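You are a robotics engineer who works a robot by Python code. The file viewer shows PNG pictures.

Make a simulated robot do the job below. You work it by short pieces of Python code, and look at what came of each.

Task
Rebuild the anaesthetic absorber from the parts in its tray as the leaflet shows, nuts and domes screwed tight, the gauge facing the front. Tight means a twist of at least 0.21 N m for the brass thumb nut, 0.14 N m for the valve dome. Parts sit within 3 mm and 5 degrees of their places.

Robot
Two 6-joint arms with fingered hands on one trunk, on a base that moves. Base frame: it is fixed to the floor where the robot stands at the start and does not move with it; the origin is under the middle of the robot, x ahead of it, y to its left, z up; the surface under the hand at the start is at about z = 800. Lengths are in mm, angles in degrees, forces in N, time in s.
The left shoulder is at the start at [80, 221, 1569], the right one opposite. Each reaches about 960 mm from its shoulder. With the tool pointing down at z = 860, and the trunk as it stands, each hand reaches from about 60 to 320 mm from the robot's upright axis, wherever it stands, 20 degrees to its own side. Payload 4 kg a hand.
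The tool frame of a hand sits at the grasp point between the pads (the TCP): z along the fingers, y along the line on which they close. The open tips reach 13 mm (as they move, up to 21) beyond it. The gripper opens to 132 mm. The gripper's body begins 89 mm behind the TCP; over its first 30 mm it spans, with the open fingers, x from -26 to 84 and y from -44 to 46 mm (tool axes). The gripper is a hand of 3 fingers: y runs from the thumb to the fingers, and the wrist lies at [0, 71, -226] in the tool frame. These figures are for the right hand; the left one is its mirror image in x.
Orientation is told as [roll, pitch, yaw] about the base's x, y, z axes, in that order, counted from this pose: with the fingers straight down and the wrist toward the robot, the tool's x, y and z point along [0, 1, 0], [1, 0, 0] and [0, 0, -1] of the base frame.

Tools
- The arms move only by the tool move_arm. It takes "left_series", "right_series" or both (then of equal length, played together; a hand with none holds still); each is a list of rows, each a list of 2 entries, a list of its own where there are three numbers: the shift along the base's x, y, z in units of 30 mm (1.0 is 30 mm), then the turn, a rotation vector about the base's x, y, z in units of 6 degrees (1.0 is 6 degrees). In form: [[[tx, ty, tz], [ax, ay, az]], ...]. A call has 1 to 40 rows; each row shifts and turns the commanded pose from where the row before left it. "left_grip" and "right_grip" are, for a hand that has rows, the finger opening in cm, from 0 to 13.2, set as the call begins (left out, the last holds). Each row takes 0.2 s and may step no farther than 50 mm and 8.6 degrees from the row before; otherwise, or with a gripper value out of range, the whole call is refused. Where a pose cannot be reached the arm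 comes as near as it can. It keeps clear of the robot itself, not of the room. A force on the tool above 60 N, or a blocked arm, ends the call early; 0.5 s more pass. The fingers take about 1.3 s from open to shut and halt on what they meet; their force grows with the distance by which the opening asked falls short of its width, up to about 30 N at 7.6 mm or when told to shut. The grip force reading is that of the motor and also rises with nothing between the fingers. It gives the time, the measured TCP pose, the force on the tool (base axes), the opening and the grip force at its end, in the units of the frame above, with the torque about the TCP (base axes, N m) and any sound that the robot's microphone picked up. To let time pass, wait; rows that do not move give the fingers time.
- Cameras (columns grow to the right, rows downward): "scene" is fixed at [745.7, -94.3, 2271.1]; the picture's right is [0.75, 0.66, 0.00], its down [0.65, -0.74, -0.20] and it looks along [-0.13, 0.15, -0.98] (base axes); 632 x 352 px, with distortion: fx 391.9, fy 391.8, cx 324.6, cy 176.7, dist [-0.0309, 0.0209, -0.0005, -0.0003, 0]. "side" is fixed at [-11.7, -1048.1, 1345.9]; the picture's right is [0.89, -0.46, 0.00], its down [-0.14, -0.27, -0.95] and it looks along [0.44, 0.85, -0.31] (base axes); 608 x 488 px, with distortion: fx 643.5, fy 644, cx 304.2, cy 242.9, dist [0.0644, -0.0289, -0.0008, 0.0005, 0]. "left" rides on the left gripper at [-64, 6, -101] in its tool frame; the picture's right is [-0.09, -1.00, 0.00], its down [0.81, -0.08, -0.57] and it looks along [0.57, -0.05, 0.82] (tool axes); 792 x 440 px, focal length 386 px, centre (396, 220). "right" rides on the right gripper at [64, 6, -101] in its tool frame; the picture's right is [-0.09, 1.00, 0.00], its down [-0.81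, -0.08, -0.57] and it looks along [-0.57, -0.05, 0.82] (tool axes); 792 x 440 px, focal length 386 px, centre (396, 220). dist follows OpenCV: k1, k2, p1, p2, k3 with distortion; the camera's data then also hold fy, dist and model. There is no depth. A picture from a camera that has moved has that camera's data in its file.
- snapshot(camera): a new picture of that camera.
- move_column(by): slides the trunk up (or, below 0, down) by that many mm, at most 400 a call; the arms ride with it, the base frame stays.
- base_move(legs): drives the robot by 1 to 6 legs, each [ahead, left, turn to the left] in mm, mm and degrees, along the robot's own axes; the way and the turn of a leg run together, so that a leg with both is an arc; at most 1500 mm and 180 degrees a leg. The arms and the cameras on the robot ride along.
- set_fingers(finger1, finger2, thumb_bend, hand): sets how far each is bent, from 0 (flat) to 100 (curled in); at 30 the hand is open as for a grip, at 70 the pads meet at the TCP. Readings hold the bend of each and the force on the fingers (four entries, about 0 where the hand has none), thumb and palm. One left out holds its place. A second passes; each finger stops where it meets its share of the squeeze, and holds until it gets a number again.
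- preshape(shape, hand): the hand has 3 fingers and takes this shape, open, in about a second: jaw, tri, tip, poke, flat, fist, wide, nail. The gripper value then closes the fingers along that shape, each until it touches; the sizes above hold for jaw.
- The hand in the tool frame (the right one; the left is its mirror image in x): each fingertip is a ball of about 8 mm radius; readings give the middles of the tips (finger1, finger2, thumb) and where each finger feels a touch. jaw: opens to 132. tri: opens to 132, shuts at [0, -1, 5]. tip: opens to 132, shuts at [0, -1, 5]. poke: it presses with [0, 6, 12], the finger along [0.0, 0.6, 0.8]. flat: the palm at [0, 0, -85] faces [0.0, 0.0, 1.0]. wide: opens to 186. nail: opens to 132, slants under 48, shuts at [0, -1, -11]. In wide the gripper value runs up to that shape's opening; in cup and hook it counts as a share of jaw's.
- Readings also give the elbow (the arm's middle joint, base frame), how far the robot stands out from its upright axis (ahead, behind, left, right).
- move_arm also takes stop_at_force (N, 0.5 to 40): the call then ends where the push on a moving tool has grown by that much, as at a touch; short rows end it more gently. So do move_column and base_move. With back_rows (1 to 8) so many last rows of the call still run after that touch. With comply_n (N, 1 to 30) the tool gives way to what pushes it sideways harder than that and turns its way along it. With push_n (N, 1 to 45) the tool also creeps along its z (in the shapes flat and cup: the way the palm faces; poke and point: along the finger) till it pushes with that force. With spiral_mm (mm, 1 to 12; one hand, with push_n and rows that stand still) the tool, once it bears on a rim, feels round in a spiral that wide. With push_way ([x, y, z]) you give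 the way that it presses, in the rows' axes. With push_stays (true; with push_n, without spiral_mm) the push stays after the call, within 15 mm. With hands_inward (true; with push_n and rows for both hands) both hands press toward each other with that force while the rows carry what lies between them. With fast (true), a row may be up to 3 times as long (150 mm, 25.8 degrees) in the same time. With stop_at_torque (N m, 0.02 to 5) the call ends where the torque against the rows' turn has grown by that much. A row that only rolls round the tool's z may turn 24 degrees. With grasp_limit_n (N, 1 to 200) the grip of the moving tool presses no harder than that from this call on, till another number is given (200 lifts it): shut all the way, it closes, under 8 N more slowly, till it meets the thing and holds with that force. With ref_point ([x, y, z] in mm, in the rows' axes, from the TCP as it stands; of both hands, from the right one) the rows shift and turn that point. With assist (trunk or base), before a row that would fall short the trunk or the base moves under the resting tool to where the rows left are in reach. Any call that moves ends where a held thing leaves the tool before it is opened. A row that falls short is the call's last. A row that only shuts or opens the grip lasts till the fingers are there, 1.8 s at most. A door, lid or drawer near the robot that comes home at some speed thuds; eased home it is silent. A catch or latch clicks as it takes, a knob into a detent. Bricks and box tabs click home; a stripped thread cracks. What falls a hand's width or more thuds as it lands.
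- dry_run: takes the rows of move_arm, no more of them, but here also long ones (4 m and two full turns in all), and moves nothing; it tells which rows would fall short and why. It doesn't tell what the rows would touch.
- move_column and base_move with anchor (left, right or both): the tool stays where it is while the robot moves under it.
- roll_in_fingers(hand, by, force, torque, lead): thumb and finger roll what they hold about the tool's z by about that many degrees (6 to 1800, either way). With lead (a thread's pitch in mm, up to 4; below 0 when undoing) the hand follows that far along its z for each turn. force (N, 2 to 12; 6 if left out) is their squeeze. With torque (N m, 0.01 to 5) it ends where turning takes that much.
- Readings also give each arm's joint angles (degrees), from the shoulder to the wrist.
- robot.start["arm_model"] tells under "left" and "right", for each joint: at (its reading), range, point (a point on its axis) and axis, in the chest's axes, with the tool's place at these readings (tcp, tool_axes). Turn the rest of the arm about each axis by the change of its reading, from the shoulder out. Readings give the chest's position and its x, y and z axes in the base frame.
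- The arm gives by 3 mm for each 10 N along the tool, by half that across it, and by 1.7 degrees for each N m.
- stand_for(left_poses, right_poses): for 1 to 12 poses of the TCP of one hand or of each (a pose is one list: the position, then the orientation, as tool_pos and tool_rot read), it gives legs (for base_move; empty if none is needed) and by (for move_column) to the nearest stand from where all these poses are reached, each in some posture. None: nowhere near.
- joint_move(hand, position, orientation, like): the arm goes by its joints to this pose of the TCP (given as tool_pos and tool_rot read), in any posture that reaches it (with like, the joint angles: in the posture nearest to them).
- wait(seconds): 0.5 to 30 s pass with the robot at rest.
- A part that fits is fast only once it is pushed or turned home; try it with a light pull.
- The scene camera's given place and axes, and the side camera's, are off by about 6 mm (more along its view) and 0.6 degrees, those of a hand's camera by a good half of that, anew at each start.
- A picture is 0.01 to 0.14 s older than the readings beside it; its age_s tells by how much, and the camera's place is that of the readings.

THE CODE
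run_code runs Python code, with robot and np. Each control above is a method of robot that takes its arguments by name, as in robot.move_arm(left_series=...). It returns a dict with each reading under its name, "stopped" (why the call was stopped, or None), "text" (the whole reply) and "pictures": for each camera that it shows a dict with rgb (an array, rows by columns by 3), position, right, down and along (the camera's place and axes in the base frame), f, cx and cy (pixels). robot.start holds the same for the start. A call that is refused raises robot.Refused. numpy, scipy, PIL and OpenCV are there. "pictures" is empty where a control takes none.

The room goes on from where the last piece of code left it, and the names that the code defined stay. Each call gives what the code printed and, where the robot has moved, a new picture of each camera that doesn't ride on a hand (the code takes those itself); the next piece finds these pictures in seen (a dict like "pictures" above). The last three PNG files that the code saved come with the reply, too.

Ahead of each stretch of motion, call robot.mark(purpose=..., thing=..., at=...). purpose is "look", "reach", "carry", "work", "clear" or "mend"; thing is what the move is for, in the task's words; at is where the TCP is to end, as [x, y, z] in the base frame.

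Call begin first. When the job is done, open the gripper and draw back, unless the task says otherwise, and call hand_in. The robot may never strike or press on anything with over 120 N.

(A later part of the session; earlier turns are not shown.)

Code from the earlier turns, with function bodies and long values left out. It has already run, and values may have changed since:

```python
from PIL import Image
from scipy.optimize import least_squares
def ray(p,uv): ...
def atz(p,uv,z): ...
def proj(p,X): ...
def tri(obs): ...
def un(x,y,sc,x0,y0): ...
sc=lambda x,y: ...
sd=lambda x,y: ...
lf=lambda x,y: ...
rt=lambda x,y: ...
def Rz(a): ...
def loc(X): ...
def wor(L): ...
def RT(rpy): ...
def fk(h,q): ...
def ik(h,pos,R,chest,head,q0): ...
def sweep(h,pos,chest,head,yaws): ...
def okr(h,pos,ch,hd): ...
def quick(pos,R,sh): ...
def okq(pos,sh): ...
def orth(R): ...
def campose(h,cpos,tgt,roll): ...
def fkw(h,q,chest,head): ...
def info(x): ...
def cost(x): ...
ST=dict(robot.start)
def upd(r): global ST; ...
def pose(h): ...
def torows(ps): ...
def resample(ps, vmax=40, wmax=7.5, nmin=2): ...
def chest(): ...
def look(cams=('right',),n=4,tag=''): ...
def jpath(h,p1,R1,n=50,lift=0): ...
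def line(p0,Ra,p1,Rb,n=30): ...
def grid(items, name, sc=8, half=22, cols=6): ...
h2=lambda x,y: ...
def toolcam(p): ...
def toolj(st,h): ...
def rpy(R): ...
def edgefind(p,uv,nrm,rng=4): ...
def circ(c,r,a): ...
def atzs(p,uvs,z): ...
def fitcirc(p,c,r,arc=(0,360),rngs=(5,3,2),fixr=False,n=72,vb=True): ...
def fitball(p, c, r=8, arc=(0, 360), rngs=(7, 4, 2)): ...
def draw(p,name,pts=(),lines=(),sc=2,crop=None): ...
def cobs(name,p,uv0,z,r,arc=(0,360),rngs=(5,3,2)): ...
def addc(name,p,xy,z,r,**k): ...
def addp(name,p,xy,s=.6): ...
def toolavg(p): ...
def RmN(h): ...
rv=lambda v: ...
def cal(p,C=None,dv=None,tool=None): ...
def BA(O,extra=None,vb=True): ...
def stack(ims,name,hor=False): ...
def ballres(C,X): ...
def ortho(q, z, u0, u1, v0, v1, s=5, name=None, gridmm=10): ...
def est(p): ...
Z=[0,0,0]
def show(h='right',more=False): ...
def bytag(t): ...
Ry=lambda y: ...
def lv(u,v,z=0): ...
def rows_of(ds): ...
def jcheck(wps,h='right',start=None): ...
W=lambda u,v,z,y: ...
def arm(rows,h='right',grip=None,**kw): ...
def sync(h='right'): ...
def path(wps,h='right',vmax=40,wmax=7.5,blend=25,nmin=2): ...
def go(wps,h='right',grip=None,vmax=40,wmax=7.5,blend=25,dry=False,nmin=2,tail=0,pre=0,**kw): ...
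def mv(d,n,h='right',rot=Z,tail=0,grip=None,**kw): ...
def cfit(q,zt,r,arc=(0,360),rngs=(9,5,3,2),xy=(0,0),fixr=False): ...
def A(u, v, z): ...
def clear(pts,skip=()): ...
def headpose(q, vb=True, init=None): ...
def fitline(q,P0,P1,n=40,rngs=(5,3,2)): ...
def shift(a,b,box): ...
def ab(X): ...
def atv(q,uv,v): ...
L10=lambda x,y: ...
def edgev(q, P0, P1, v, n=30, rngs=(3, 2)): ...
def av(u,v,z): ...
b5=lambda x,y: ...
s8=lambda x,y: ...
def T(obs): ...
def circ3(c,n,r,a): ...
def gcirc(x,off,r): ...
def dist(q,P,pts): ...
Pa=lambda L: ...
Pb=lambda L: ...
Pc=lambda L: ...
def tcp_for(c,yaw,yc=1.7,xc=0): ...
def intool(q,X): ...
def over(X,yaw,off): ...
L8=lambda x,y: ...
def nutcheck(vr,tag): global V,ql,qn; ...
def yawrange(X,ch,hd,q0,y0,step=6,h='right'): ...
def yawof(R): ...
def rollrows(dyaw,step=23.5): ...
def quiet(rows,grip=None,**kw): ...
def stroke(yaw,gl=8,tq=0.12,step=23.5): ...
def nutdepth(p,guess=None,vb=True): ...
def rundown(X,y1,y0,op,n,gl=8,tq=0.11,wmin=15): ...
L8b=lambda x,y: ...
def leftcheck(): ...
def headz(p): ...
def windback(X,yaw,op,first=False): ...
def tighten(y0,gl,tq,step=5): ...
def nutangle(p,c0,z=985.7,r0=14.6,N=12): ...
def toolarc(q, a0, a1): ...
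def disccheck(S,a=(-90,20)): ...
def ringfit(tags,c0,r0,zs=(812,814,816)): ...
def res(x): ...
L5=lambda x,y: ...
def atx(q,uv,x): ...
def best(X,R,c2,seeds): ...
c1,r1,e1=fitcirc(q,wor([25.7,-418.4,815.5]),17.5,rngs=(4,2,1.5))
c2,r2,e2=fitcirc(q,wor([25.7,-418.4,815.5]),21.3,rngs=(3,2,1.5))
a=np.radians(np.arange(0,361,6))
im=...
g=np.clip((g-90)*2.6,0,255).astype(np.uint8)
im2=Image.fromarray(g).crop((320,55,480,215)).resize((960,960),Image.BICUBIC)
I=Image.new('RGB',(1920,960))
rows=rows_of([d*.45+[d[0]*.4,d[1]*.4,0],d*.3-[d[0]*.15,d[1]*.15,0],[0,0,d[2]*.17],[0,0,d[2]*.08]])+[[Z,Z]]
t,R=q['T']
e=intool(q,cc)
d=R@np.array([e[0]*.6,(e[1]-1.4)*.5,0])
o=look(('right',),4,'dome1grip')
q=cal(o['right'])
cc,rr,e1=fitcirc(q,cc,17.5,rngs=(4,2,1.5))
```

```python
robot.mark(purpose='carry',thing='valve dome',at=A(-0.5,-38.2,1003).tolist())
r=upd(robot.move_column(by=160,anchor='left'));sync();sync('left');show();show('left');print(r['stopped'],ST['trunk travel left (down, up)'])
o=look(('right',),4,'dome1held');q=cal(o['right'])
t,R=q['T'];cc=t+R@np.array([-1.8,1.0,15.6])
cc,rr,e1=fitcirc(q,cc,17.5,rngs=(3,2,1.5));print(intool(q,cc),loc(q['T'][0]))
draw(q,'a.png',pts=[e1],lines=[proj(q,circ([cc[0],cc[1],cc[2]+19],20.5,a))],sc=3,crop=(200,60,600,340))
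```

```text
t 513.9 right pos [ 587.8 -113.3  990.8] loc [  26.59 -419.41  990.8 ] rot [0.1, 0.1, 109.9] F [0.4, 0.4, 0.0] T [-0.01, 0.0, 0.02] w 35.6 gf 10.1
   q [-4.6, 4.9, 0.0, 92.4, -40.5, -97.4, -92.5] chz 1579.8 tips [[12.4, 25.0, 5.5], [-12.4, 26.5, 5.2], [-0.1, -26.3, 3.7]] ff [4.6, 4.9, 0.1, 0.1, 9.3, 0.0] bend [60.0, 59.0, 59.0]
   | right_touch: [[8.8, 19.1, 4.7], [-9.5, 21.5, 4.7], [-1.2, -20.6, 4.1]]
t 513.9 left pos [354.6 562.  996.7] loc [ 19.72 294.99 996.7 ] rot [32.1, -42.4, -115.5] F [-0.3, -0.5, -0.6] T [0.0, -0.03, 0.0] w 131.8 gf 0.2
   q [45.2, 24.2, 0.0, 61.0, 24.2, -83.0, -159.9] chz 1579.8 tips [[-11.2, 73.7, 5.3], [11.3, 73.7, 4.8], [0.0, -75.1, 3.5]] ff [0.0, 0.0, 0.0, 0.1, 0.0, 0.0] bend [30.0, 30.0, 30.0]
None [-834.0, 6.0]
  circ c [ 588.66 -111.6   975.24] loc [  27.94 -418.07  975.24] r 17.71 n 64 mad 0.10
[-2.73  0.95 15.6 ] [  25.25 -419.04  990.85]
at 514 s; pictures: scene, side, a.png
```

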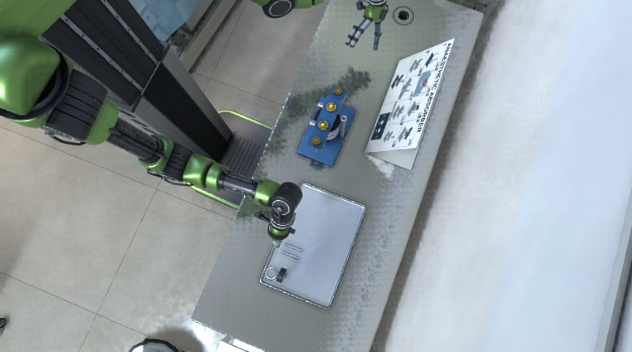

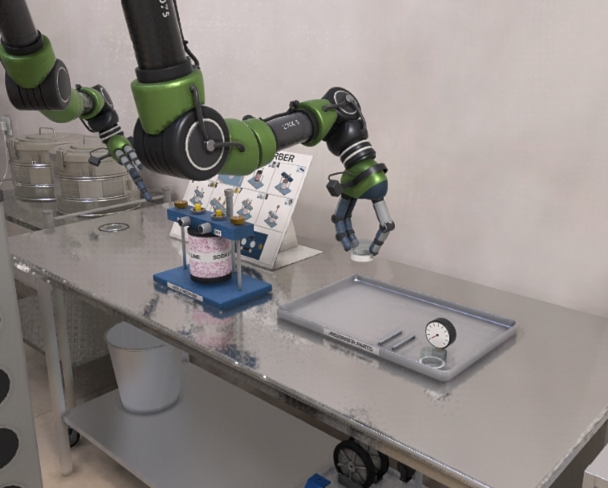

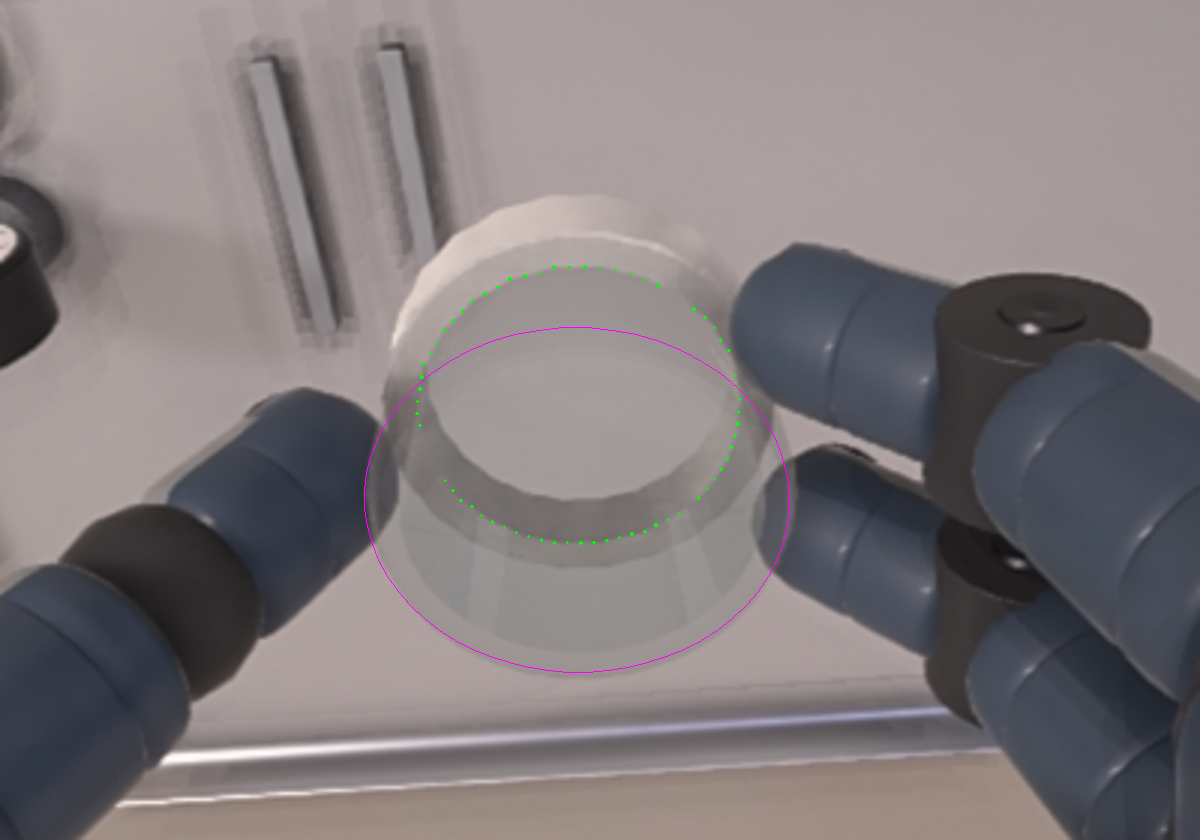

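```python
def c3(x,h,r,a):
    # x: centre (tool xyz of collar top), tilt about tool x,y ; h up from collar top ; a tool angles
    Rr=rv(np.array([x[3],x[4],0.]));return x[:3]+(np.c_[r*np.cos(a),r*np.sin(a),np.full(len(a),-h)])@Rr.T
DOME=[(0,17.5,[(0,360)]),(0,21.4,[(120,240),(-40,40)]),(-11,21.4,[(-50,50)]),(-11,17.5,[(130,230)]),(19,20.5,[(125,235)])]
def domefit(q,x0,model,rngs=(3,2,1.5),free=5,vb=True,flip=1):
    t,R=q['T'];x=np.array(x0,float)
    for rg in rngs:
        E=[]
        for h,r,arcs in model:
            aa_=np.radians(np.concatenate([np.linspace(*z,max(8,int((z[1]-z[0])/5))) for z in arcs]))
            uv=proj(q,t+c3(x,h,r,aa_)@R.T);tg=proj(q,t+c3(x,h,r,aa_+.01)@R.T)-uv;nr=np.c_[tg[:,1],-tg[:,0]];nr/=np.linalg.norm(nr,axis=1)[:,None]
            e,ok=edgefind(q,uv,nr,rg);E.append((h,r,aa_[ok],e[ok],nr[ok]))
        def res(y,sp=False):
            xx=np.r_[y,x[free:]];o_=[((proj(q,t+c3(xx,h,r,a_)@R.T)-e)*nr).sum(1) for h,r,a_,e,nr in E if len(a_)]
            return o_ if sp else np.concatenate(o_)
        s=least_squares(res,x[:free],loss='cauchy',f_scale=.3);x[:free]=s.x
    if vb: print('x',x,[(len(z),round(float(np.median(z)),2),round(float(np.median(abs(z))),2)) for z in res(s.x,True)])
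    return x,[z[3] for z in E]
def domelines(q,x,model):
    t,R=q['T'];return [proj(q,t+c3(x,h,r,np.radians(np.linspace(*z,40)))@R.T) for h,r,arcs in model for z in arcs]
print(intool(q,atz(q,(393,125),970)),intool(q,atz(q,(393,240),970)))
```

```text
[20.31  3.26 20.86] [-24.15  -0.92  20.82]
at 514 s; pictures: none, as the robot has not moved
```

```python
q0=cal(bytag('dome1down')['right'])
M0=[(0,17.5,[(0,360)]),(0,21.4,[(-60,60)]),(-11,21.4,[(-35,35)]),(19,20.5,[(125,235)])]
x0,E0=domefit(q0,[-2,0.2,15.5,0,0],M0,free=3)
x0b,E0=domefit(q0,x0,M0,free=5)
x1,E1=domefit(q,[-2.2,1,15,0,0],DOME,free=3)
x1b,E1=domefit(q,x1,DOME,free=5)
i0=draw(q0,None,pts=E0,lines=domelines(q0,x0b,M0),sc=5,crop=(310,110,480,300));i1=draw(q,None,pts=E1,lines=domelines(q,x1b,DOME),sc=5,crop=(310,110,480,300))
I=Image.new('RGB',(1700,950));I.paste(i0,(0,0));I.paste(i1,(850,0));I.save('a.png')
ch,hd=chest()
for S in (A(-0.5,-38.2,1000),A(0,35.5,1000)): print(yawrange(S,ch,hd,[-49,22,0,101,-35,-99,-132],186,4))
```

```text
x [-2.11  0.17 15.58  0.    0.  ] [(72, -0.0, 0.2), (24, -0.02, 0.27), (4, 0.47, 0.47), (11, -0.39, 0.4)]
x [-1.9   0.22 15.21 -0.42  0.62] [(72, 0.0, 0.18), (24, -0.01, 0.25), (3, 0.45, 0.45), (16, -0.63, 0.63)]
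x [-1.96  1.09 14.33  0.    0.  ] [(67, -0.01, 0.23), (31, 0.24, 0.29), (2, 0.29, 0.29), (12, -0.27, 0.3)]
x [-1.87  1.15 14.15  0.84  0.45] [(68, -0.03, 0.23), (31, 0.19, 0.25), (2, 0.45, 0.45), (15, -0.26, 0.49)]
[110, 230]
[110, 238]
at 514 s; pictures: a.png
```

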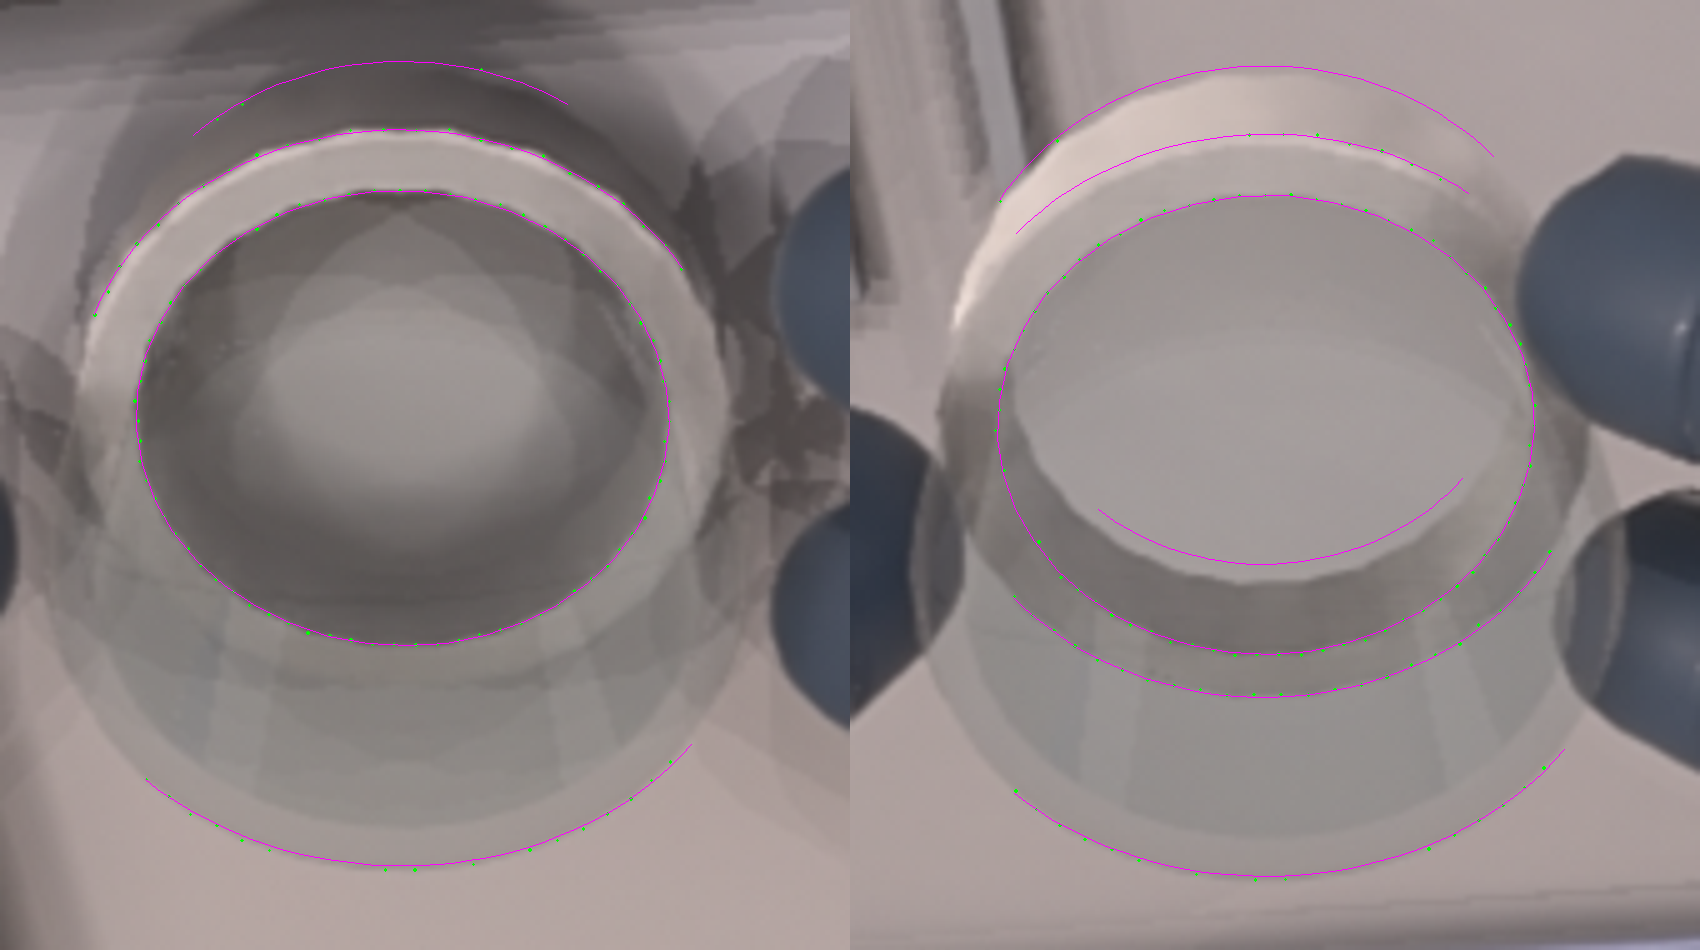

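```python
offD=np.array([-1.9,1.1,23.8])   # collar bottom centre in the tool frame
SRb=lambda z:A(-0.5,-38.2,z)
wps=[W(14,-250,1032,165),over(SRb(1010),222,offD),over(SRb(986),224,offD)]
jcheck(wps)
r=go(wps,vmax=38,wmax=8,blend=20,tail=1)
o=look(('right','left'),4,'dome1over');q=cal(o['right']);ql=cal(o['left'])
x1,E1=domefit(q,x1,DOME[:2]+DOME[4:],free=3)
i1=draw(q,None,pts=E1,lines=[proj(q,circ(SRb(979.3),17,a))],sc=5,crop=(300,90,490,300))
i2=draw(ql,None,sc=7,crop=(150,50,290,200))
I=Image.new('RGB',(950+980,1050));I.paste(i1,(0,0));I.paste(i2,(950,0));I.save('a.png')
```

```text
[  14. -250. 1032.] [  0.   0. 165.] q [ -26.    1.    0.  104.  -34.  -83. -123.] err 0.0 maxj6 95 elbow [-351. -359. 1206.] wrist [ -45. -211. 1258.]
[   2.  -37. 1034.] [   0.    0. -138.] q [ -44.   12.    0.   91.  -14.  -65. -158.] err 0.0 maxj6 80 elbow [-311. -301. 1221.] wrist [ -63.  -65. 1259.]
[   2.  -37. 1010.] [   0.    0. -136.] q [ -44.   11.    0.   87.  -13.  -61. -160.] err 0.0 maxj6 64 elbow [-312. -303. 1220.] wrist [ -62.  -68. 1235.]
t 517.8 right pos [ 441.7  240.6 1009.4] loc [   0.34  -37.44 1009.4 ] rot [0.1, -0.1, -136.2] F [0.6, 0.7, -1.0] T [-0.03, 0.0, 0.01] w 35.7 gf 10.1
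   q [-44.0, 10.5, 0.0, 88.6, -13.4, -61.2, -159.2] chz 1581.0 tips [[12.2, 23.8, 5.4], [-11.7, 25.8, 4.9], [-0.1, -26.3, 3.7]] ff [4.7, 5.2, 0.0, 0.0, 9.5, 0.0] bend [60.0, 59.0, 59.0]
   | right_touch: [[8.6, 18.3, 3.8], [-9.5, 19.9, 4.1], [-0.8, -20.2, 3.7]]
   | right joints allow a turn about the tool's z of: [110.0, -10.0]
x [-2.32  0.66 14.7   0.    0.  ] [(68, -0.06, 0.22), (37, 0.16, 0.2), (3, -0.86, 0.86)]
at 518 s; pictures: scene, side, a.png
```

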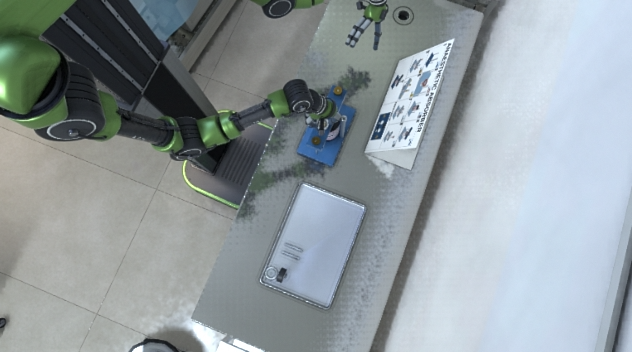

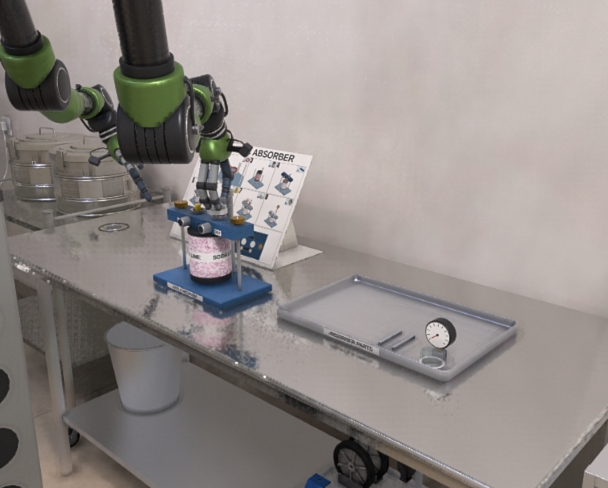

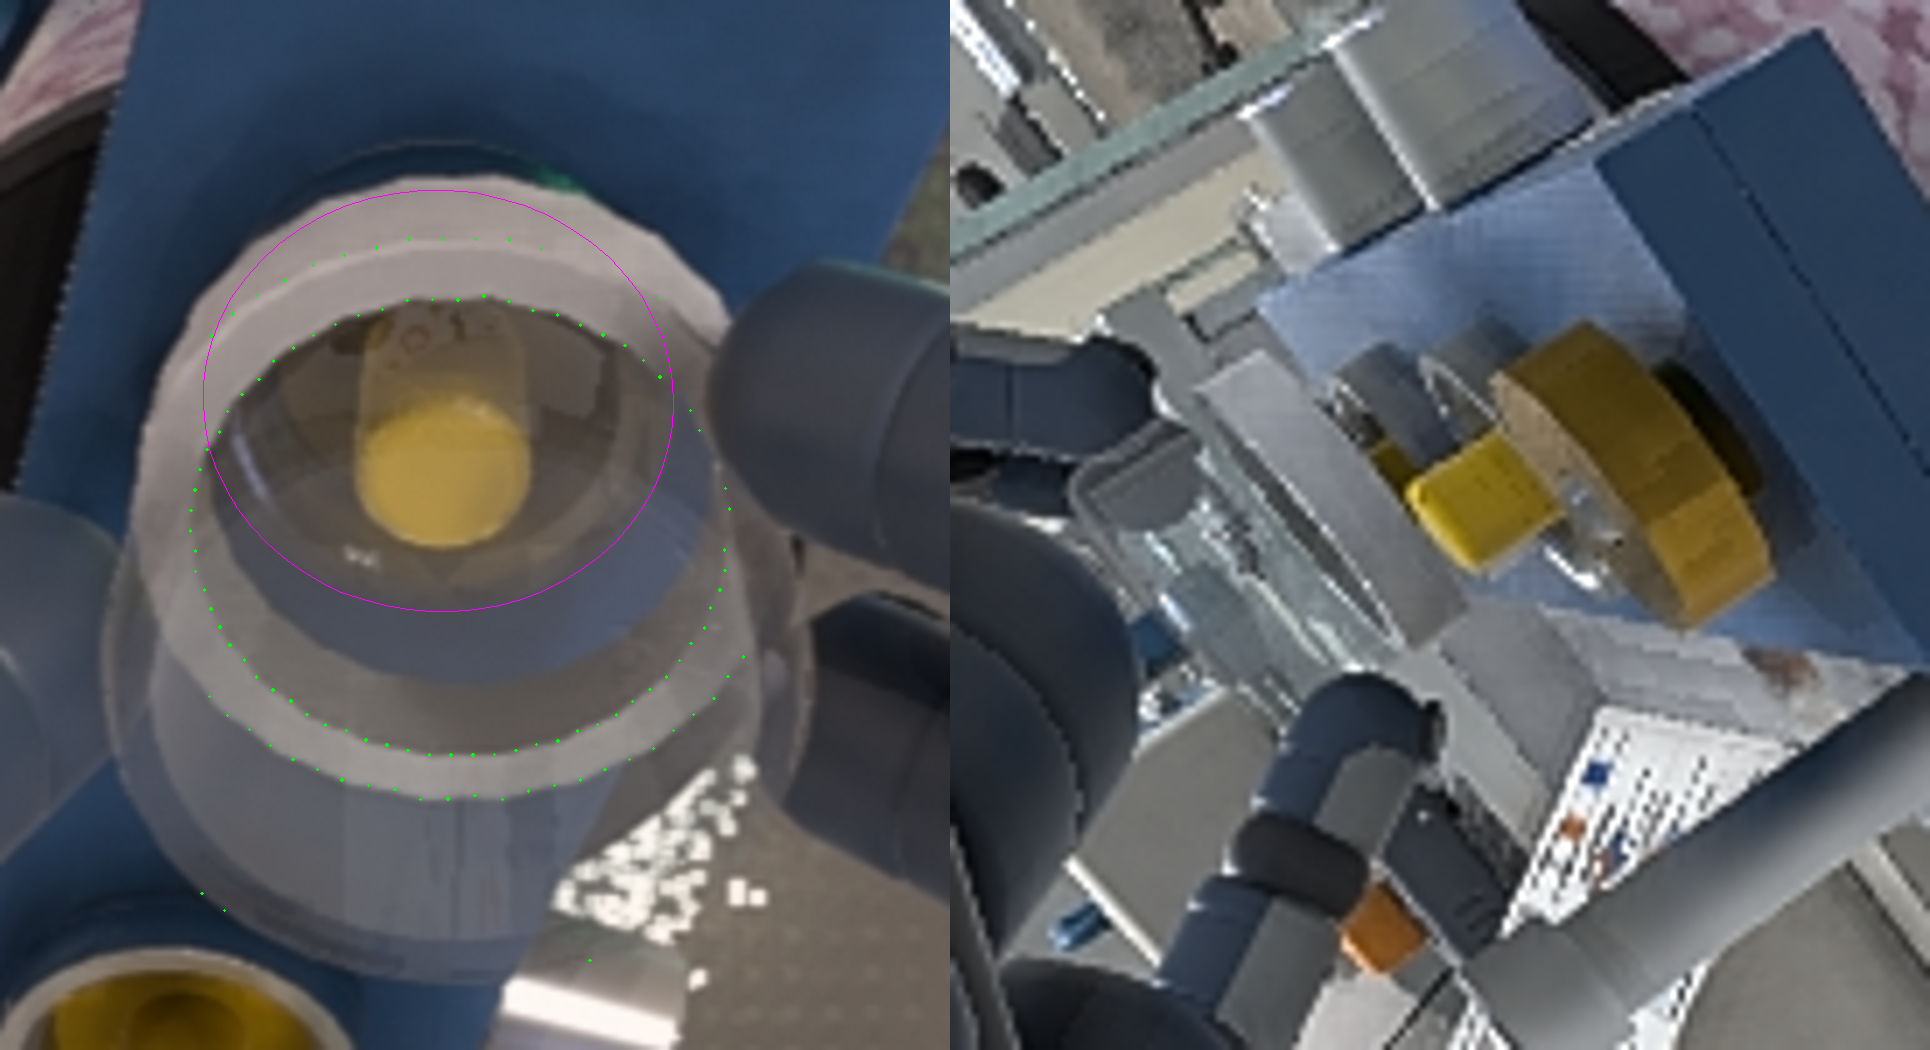

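```python
t,R=q['T']
cs,rs,es=fitcirc(q,SRb(990),5.6,arc=toolarc(q,100,260),rngs=(4,2,1.5),fixr=False)
cb,rb,eb=fitcirc(q,SRb(970.5),17,arc=toolarc(q,-35,35),rngs=(3,2,1.5),fixr=True)
cr,rr,er=fitcirc(q,SRb(979.3),17,arc=toolarc(q,110,250),rngs=(3,2,1.5),fixr=True)
cl,rl,el=fitcirc(q,A(0,35.5,979.3),17,arc=toolarc(q,-40,50),rngs=(3,2,1.5),fixr=True)
bot=t+R@(x1[:3]+[0,0,9.5])
print('stem',ab(cs),'base',ab(cb),'rim',ab(cr),'left',ab(cl),'dome bottom',ab(bot))
g=dict(q);g['rgb']=np.clip((q['rgb'].astype(float)-30)*2.2,0,255).astype(np.uint8)
draw(g,'a.png',pts=[es,eb,er,el],sc=6,crop=(290,100,490,310))
```

```text
circ c [441.59 240.62 990.  ] loc [  0.24 -37.38 990.  ] r 6.05 n 32 mad 0.08
  circ c [441.04 241.93 970.5 ] loc [  0.13 -35.97 970.5 ] r 17.00 n 14 mad 0.09
  circ c [441.13 241.8  979.3 ] loc [  0.18 -36.12 979.3 ] r 17.00 n 26 mad 0.11
  circ c [417.08 311.65 979.3 ] loc [ -0.47  37.75 979.3 ] r 17.00 n 18 mad 0.12
stem [ -0.38 -39.68 990.  ] base [ -0.47 -38.27 970.5 ] rim [ -0.42 -38.42 979.3 ] left [ -0.49  35.46 979.3 ] dome bottom [ -2.41 -37.77 986.07]
at 518 s; pictures: a.png
```

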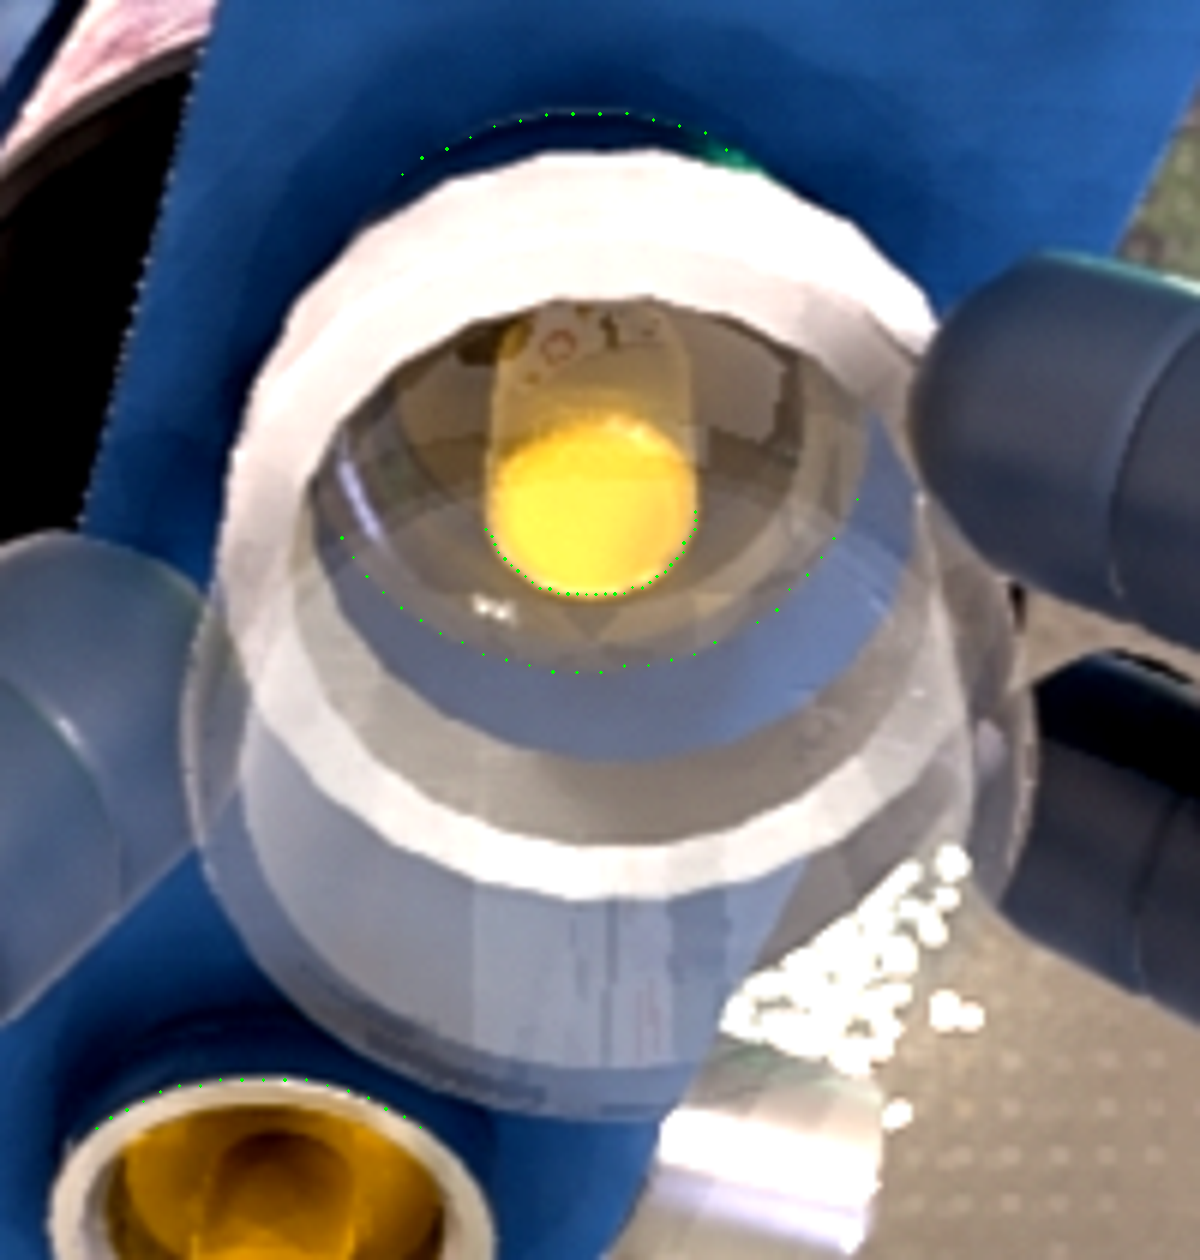

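```python
def seatcheck(tag,S,x,pic='a.png',zb=9.5):
    o=look(('right','left'),4,tag);q=cal(o['right']);ql=cal(o['left']);t,R=q['T']
    x,E=domefit(q,x,DOME[:2],free=3)
    cr,rr,er=fitcirc(q,S(979.3),17,arc=toolarc(q,125,235),rngs=(2.5,2,1.5),fixr=True,vb=False)
    bot=t+R@(x[:3]+[0,0,zb]);print('rim',ab(cr),len(er),'dome bottom',ab(bot),'tcp',ab(t))
    i1=draw(q,None,pts=E+[er],sc=5,crop=(300,90,490,300));i2=draw(ql,None,sc=7,crop=(150,50,290,200))
    I=Image.new('RGB',(950+980,1050));I.paste(i1,(0,0));I.paste(i2,(950,0));I.save(pic)
    return q,x,cr,bot
r=mv(av(1.4,-0.45,-4.3),2,tail=1)
q,x1,cr,bot=seatcheck('dome1over2',SRb,x1)
```

```text
t 518.8 right pos [ 441.3  241.4 1005.3] loc [   0.21  -36.56 1005.3 ] rot [0.2, 0.1, -136.1] F [0.4, -1.7, 0.1] T [0.0, -0.03, -0.03] w 35.7 gf 10.0
   q [-44.0, 10.7, 0.0, 87.7, -13.5, -60.4, -159.1] chz 1581.0 tips [[12.2, 23.8, 5.4], [-11.7, 25.8, 4.9], [-0.1, -26.3, 3.7]] ff [4.7, 5.2, 0.0, 0.1, 9.6, 0.0] bend [60.0, 59.0, 59.0]
   | right_touch: [[8.6, 19.1, 5.1], [-9.4, 20.0, 4.7], [-1.3, -20.2, 4.1]]
   | right joints allow a turn about the tool's z of: [110.0, -10.0]
x [-2.34  0.62 14.73  0.    0.  ] [(63, 0.01, 0.24), (37, -0.01, 0.25)]
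rim [ -1.4  -37.72 979.3 ] 22 dome bottom [ -1.48 -36.67 982.15] tcp [  -0.    -38.49 1006.39]
at 519 s; pictures: scene, side, a.png
```

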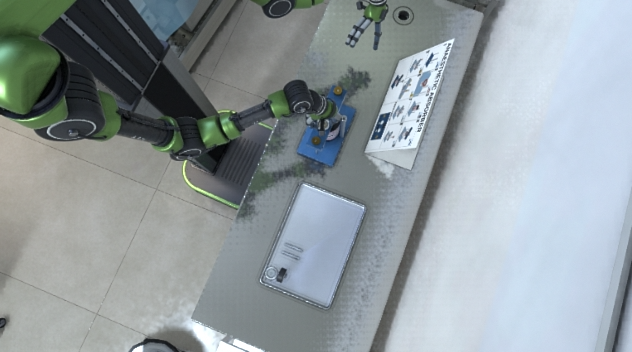

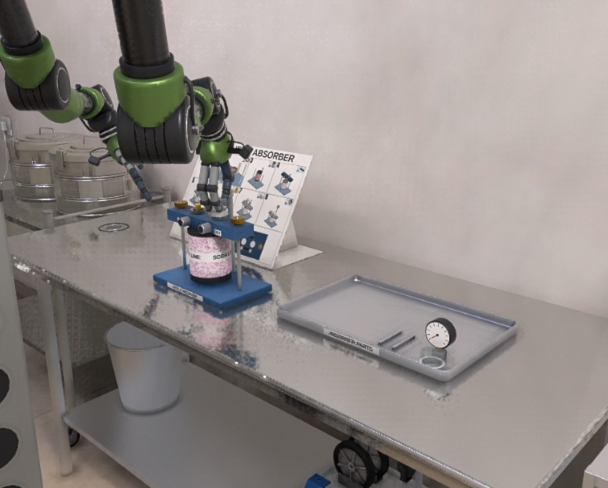

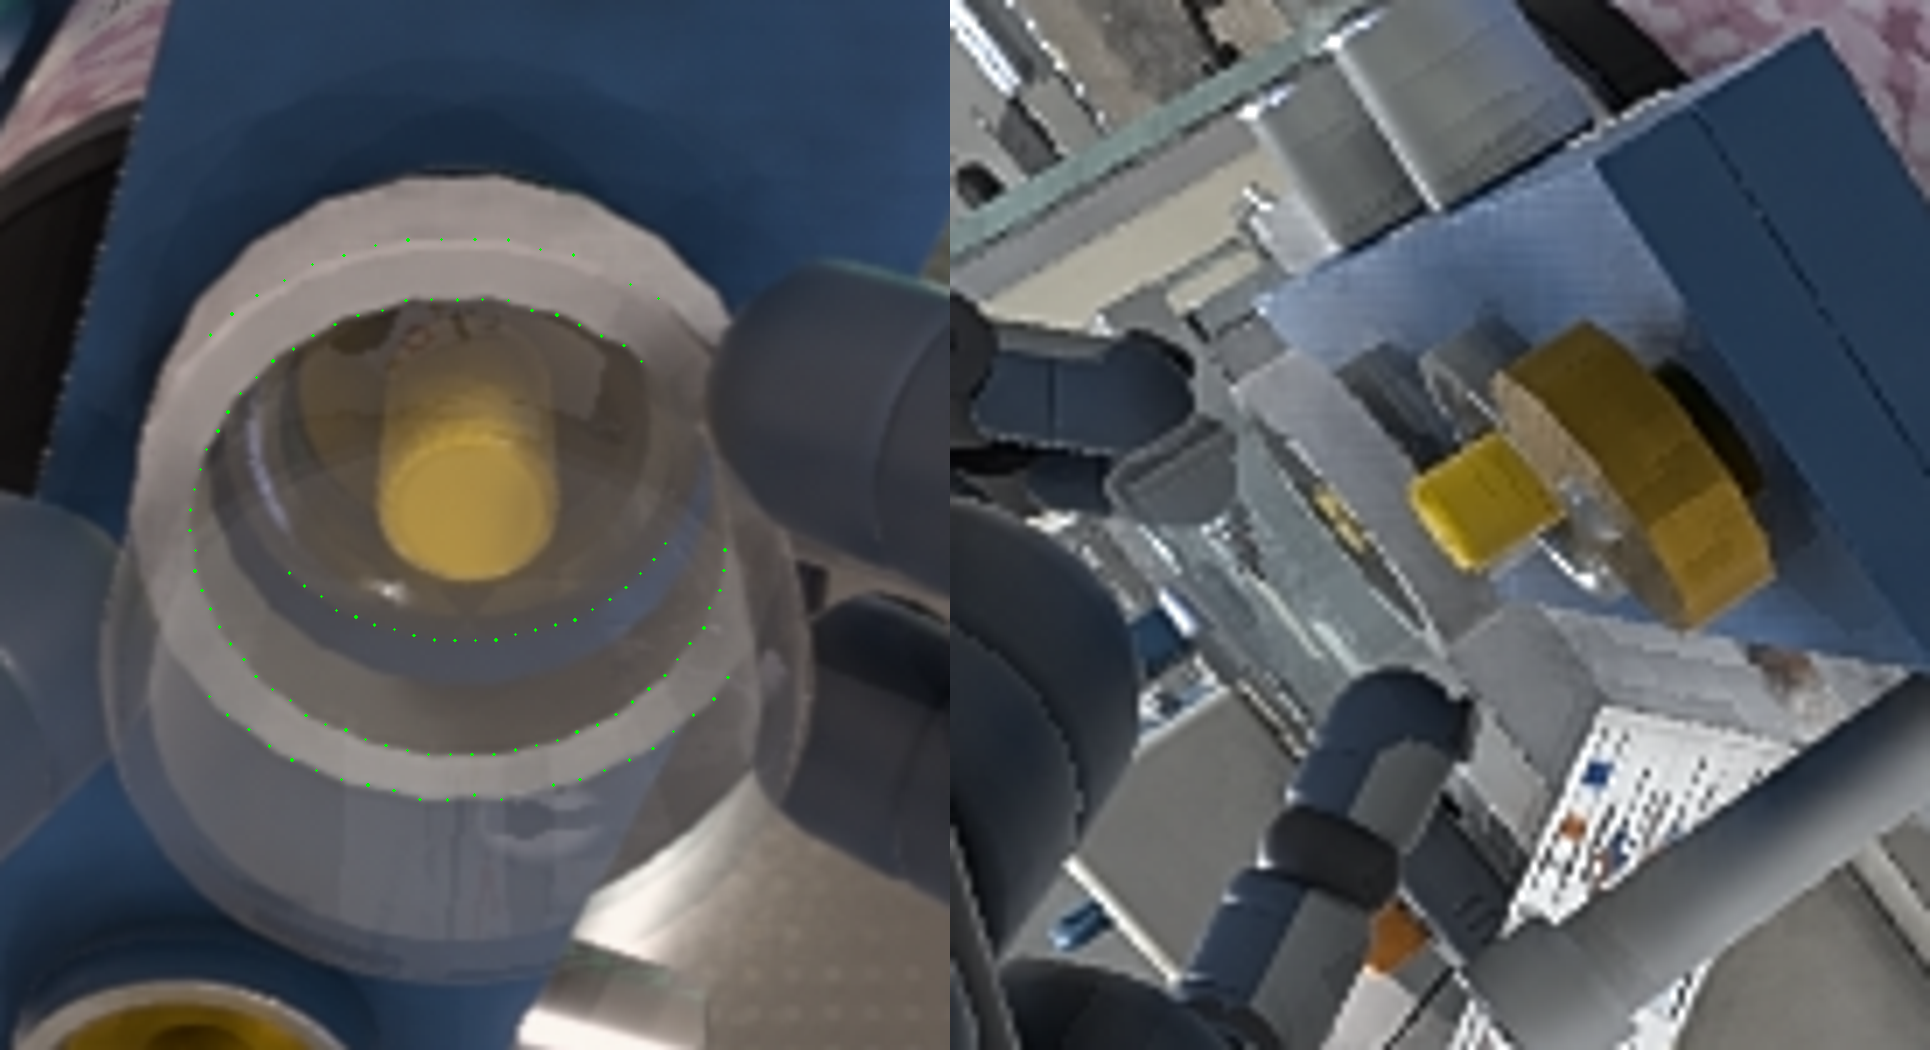

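```python
rows=rows_of([av(0.1,-0.9,-1.0)]+[av(0,0,-1.5)]*7)
r=arm(rows,stop_at_force=3)
q,x1,cr,bot=seatcheck('dome1on',SRb,x1)
```

```text
t 520.4 right pos [ 443.7  239.5 1002.6] loc [   1.88  -39.12 1002.6 ] rot [0.2, 0.0, -136.1] F [-1.4, 0.0, 0.5] T [0.03, -0.01, 0.02] w 35.7 gf 10.2
   q [-43.7, 10.6, 0.0, 87.3, -13.4, -59.8, -159.2] chz 1580.9 tips [[12.2, 23.8, 5.4], [-11.7, 25.8, 4.9], [-0.1, -26.3, 3.7]] ff [5.2, 5.7, 0.0, 0.0, 9.0, 0.0] bend [60.0, 59.0, 59.0]
   | right_touch: [[8.8, 19.6, 4.9], [-10.5, 20.0, 5.5], [-1.3, -20.0, 4.0]]
   | right joints allow a turn about the tool's z of: [110.0, -10.0]
   | stopped in row 6 (right hand): the force on the tool changed by as much as was asked; the commanded pose now lies on the row's line, as far along as the tool got
x [-2.44  0.74 14.48  0.    0.  ] [(67, -0.02, 0.24), (39, 0.0, 0.21)]
rim [ -0.22 -37.45 979.3 ] 19 dome bottom [  0.14 -38.73 978.94] tcp [   1.8   -40.57 1002.93]
at 520 s; pictures: scene, side, a.png
```

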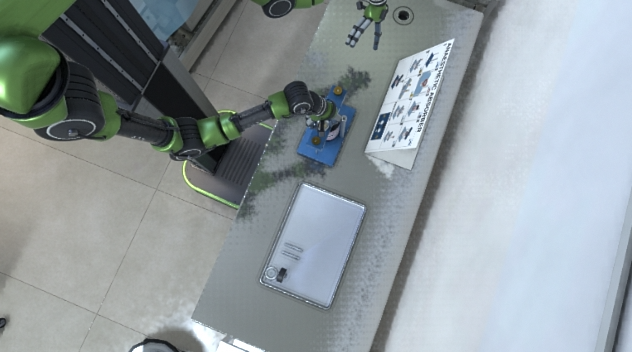

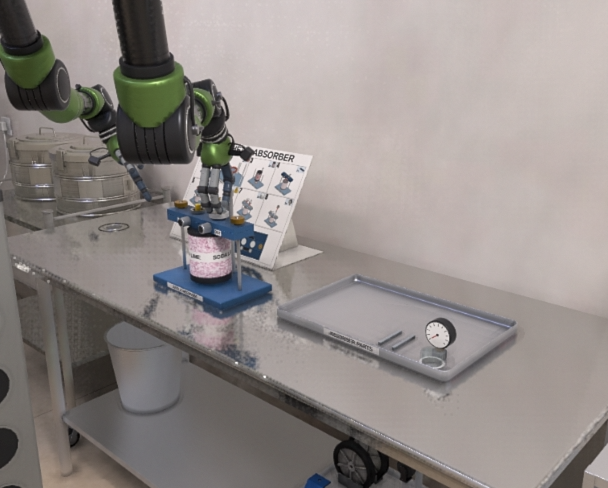

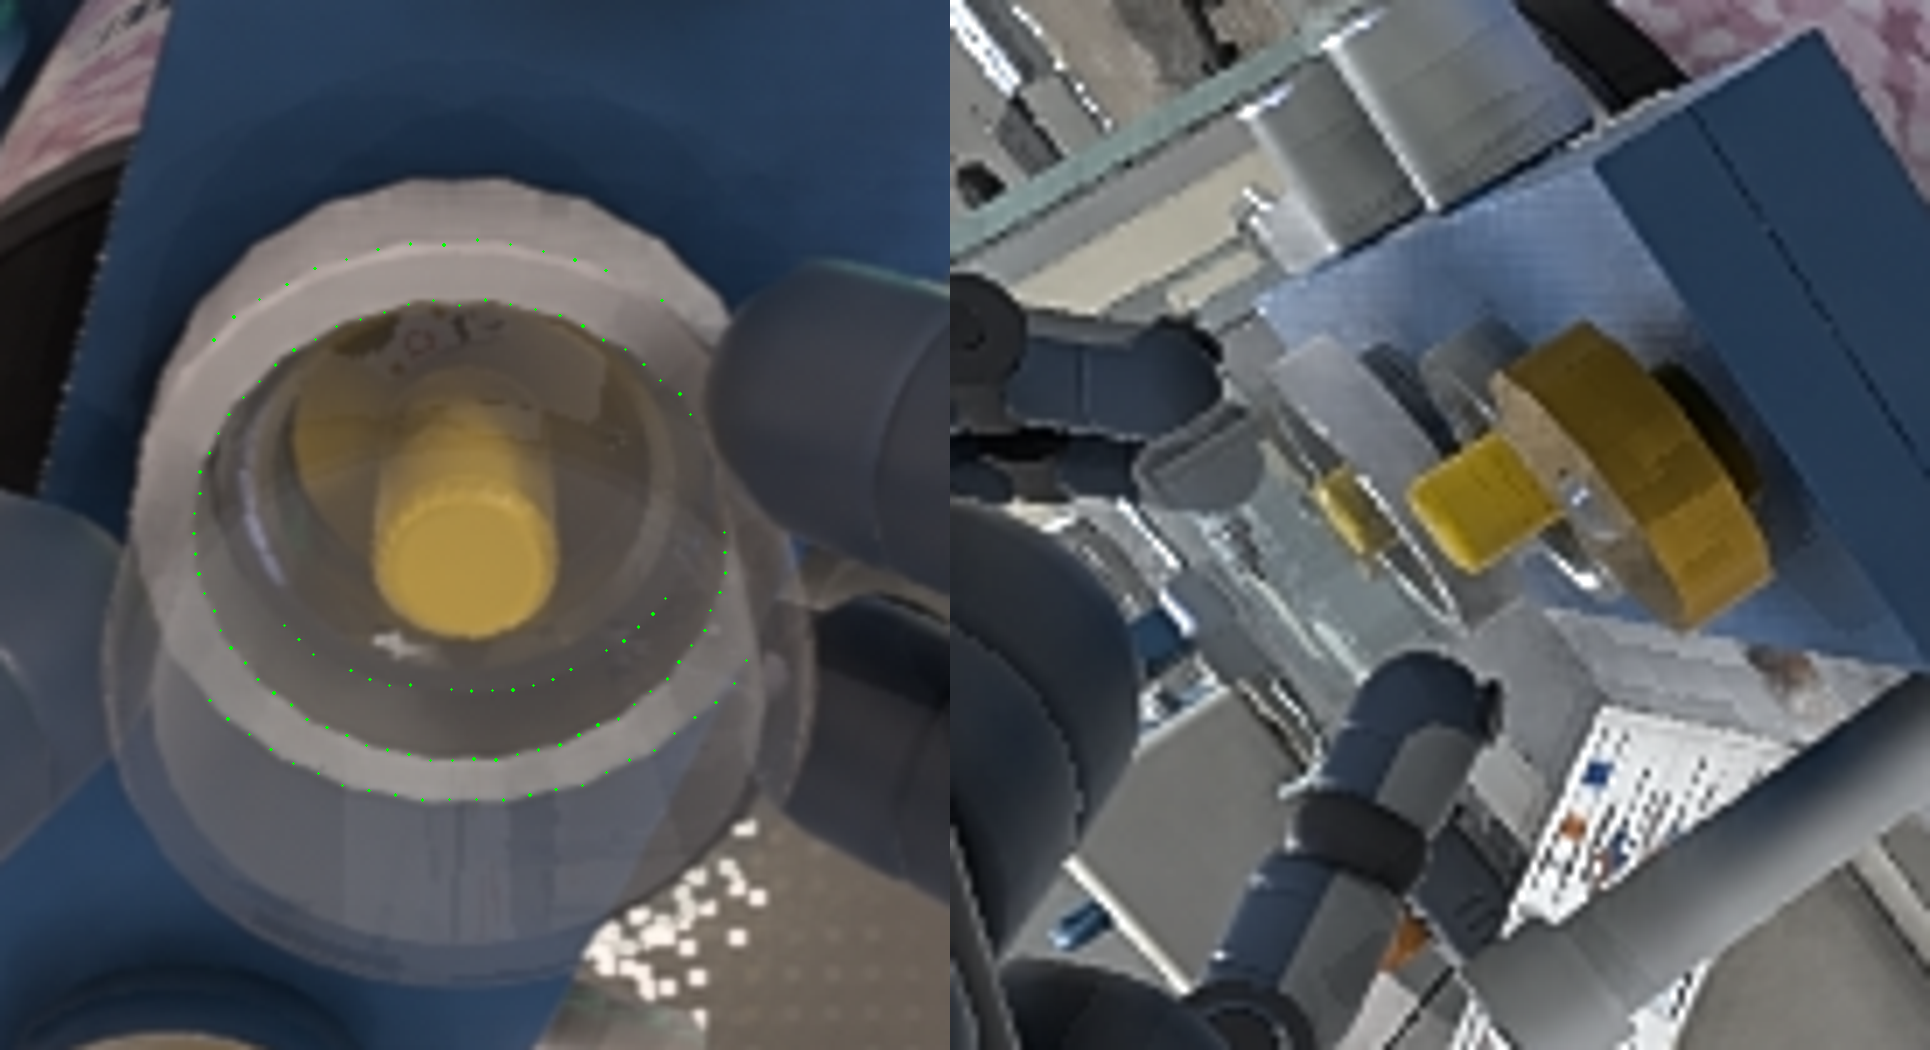

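```python
def leftov(tag,S,zb,name=None,sc=12,crop=(180,85,250,150),du=-0.9,dz=0):
    ql=cal(bytag(tag)['left']);off=av(du,0,dz)
    L=[proj(ql,circ(S(970.5)+off,17,a)),proj(ql,circ(S(zb)+off,21.4,a)),proj(ql,circ(S(zb+9.5)+off,21.4,a))]
    return draw(ql,name,lines=L,sc=sc,crop=crop)
ql=cal(bytag('dome1over')['left'])
ims=[draw(ql,None,lines=[proj(ql,circ(SRb(z)+av(-.9,0,0),17,a)) for z in(970.5,979.3)],sc=12,crop=(180,85,250,150)),leftov('dome1on',SRb,979)]
I=Image.new('RGB',(1680,1560));I.paste(ims[0],(0,0));I.paste(ims[1],(840,0))
I.paste(draw(ql,None,sc=12,crop=(180,85,250,150)),(0,780));I.paste(draw(cal(bytag('dome1on')['left']),None,sc=12,crop=(180,85,250,150)),(840,780));I.save('a.png')
```

```text
at 520 s; pictures: a.png
```

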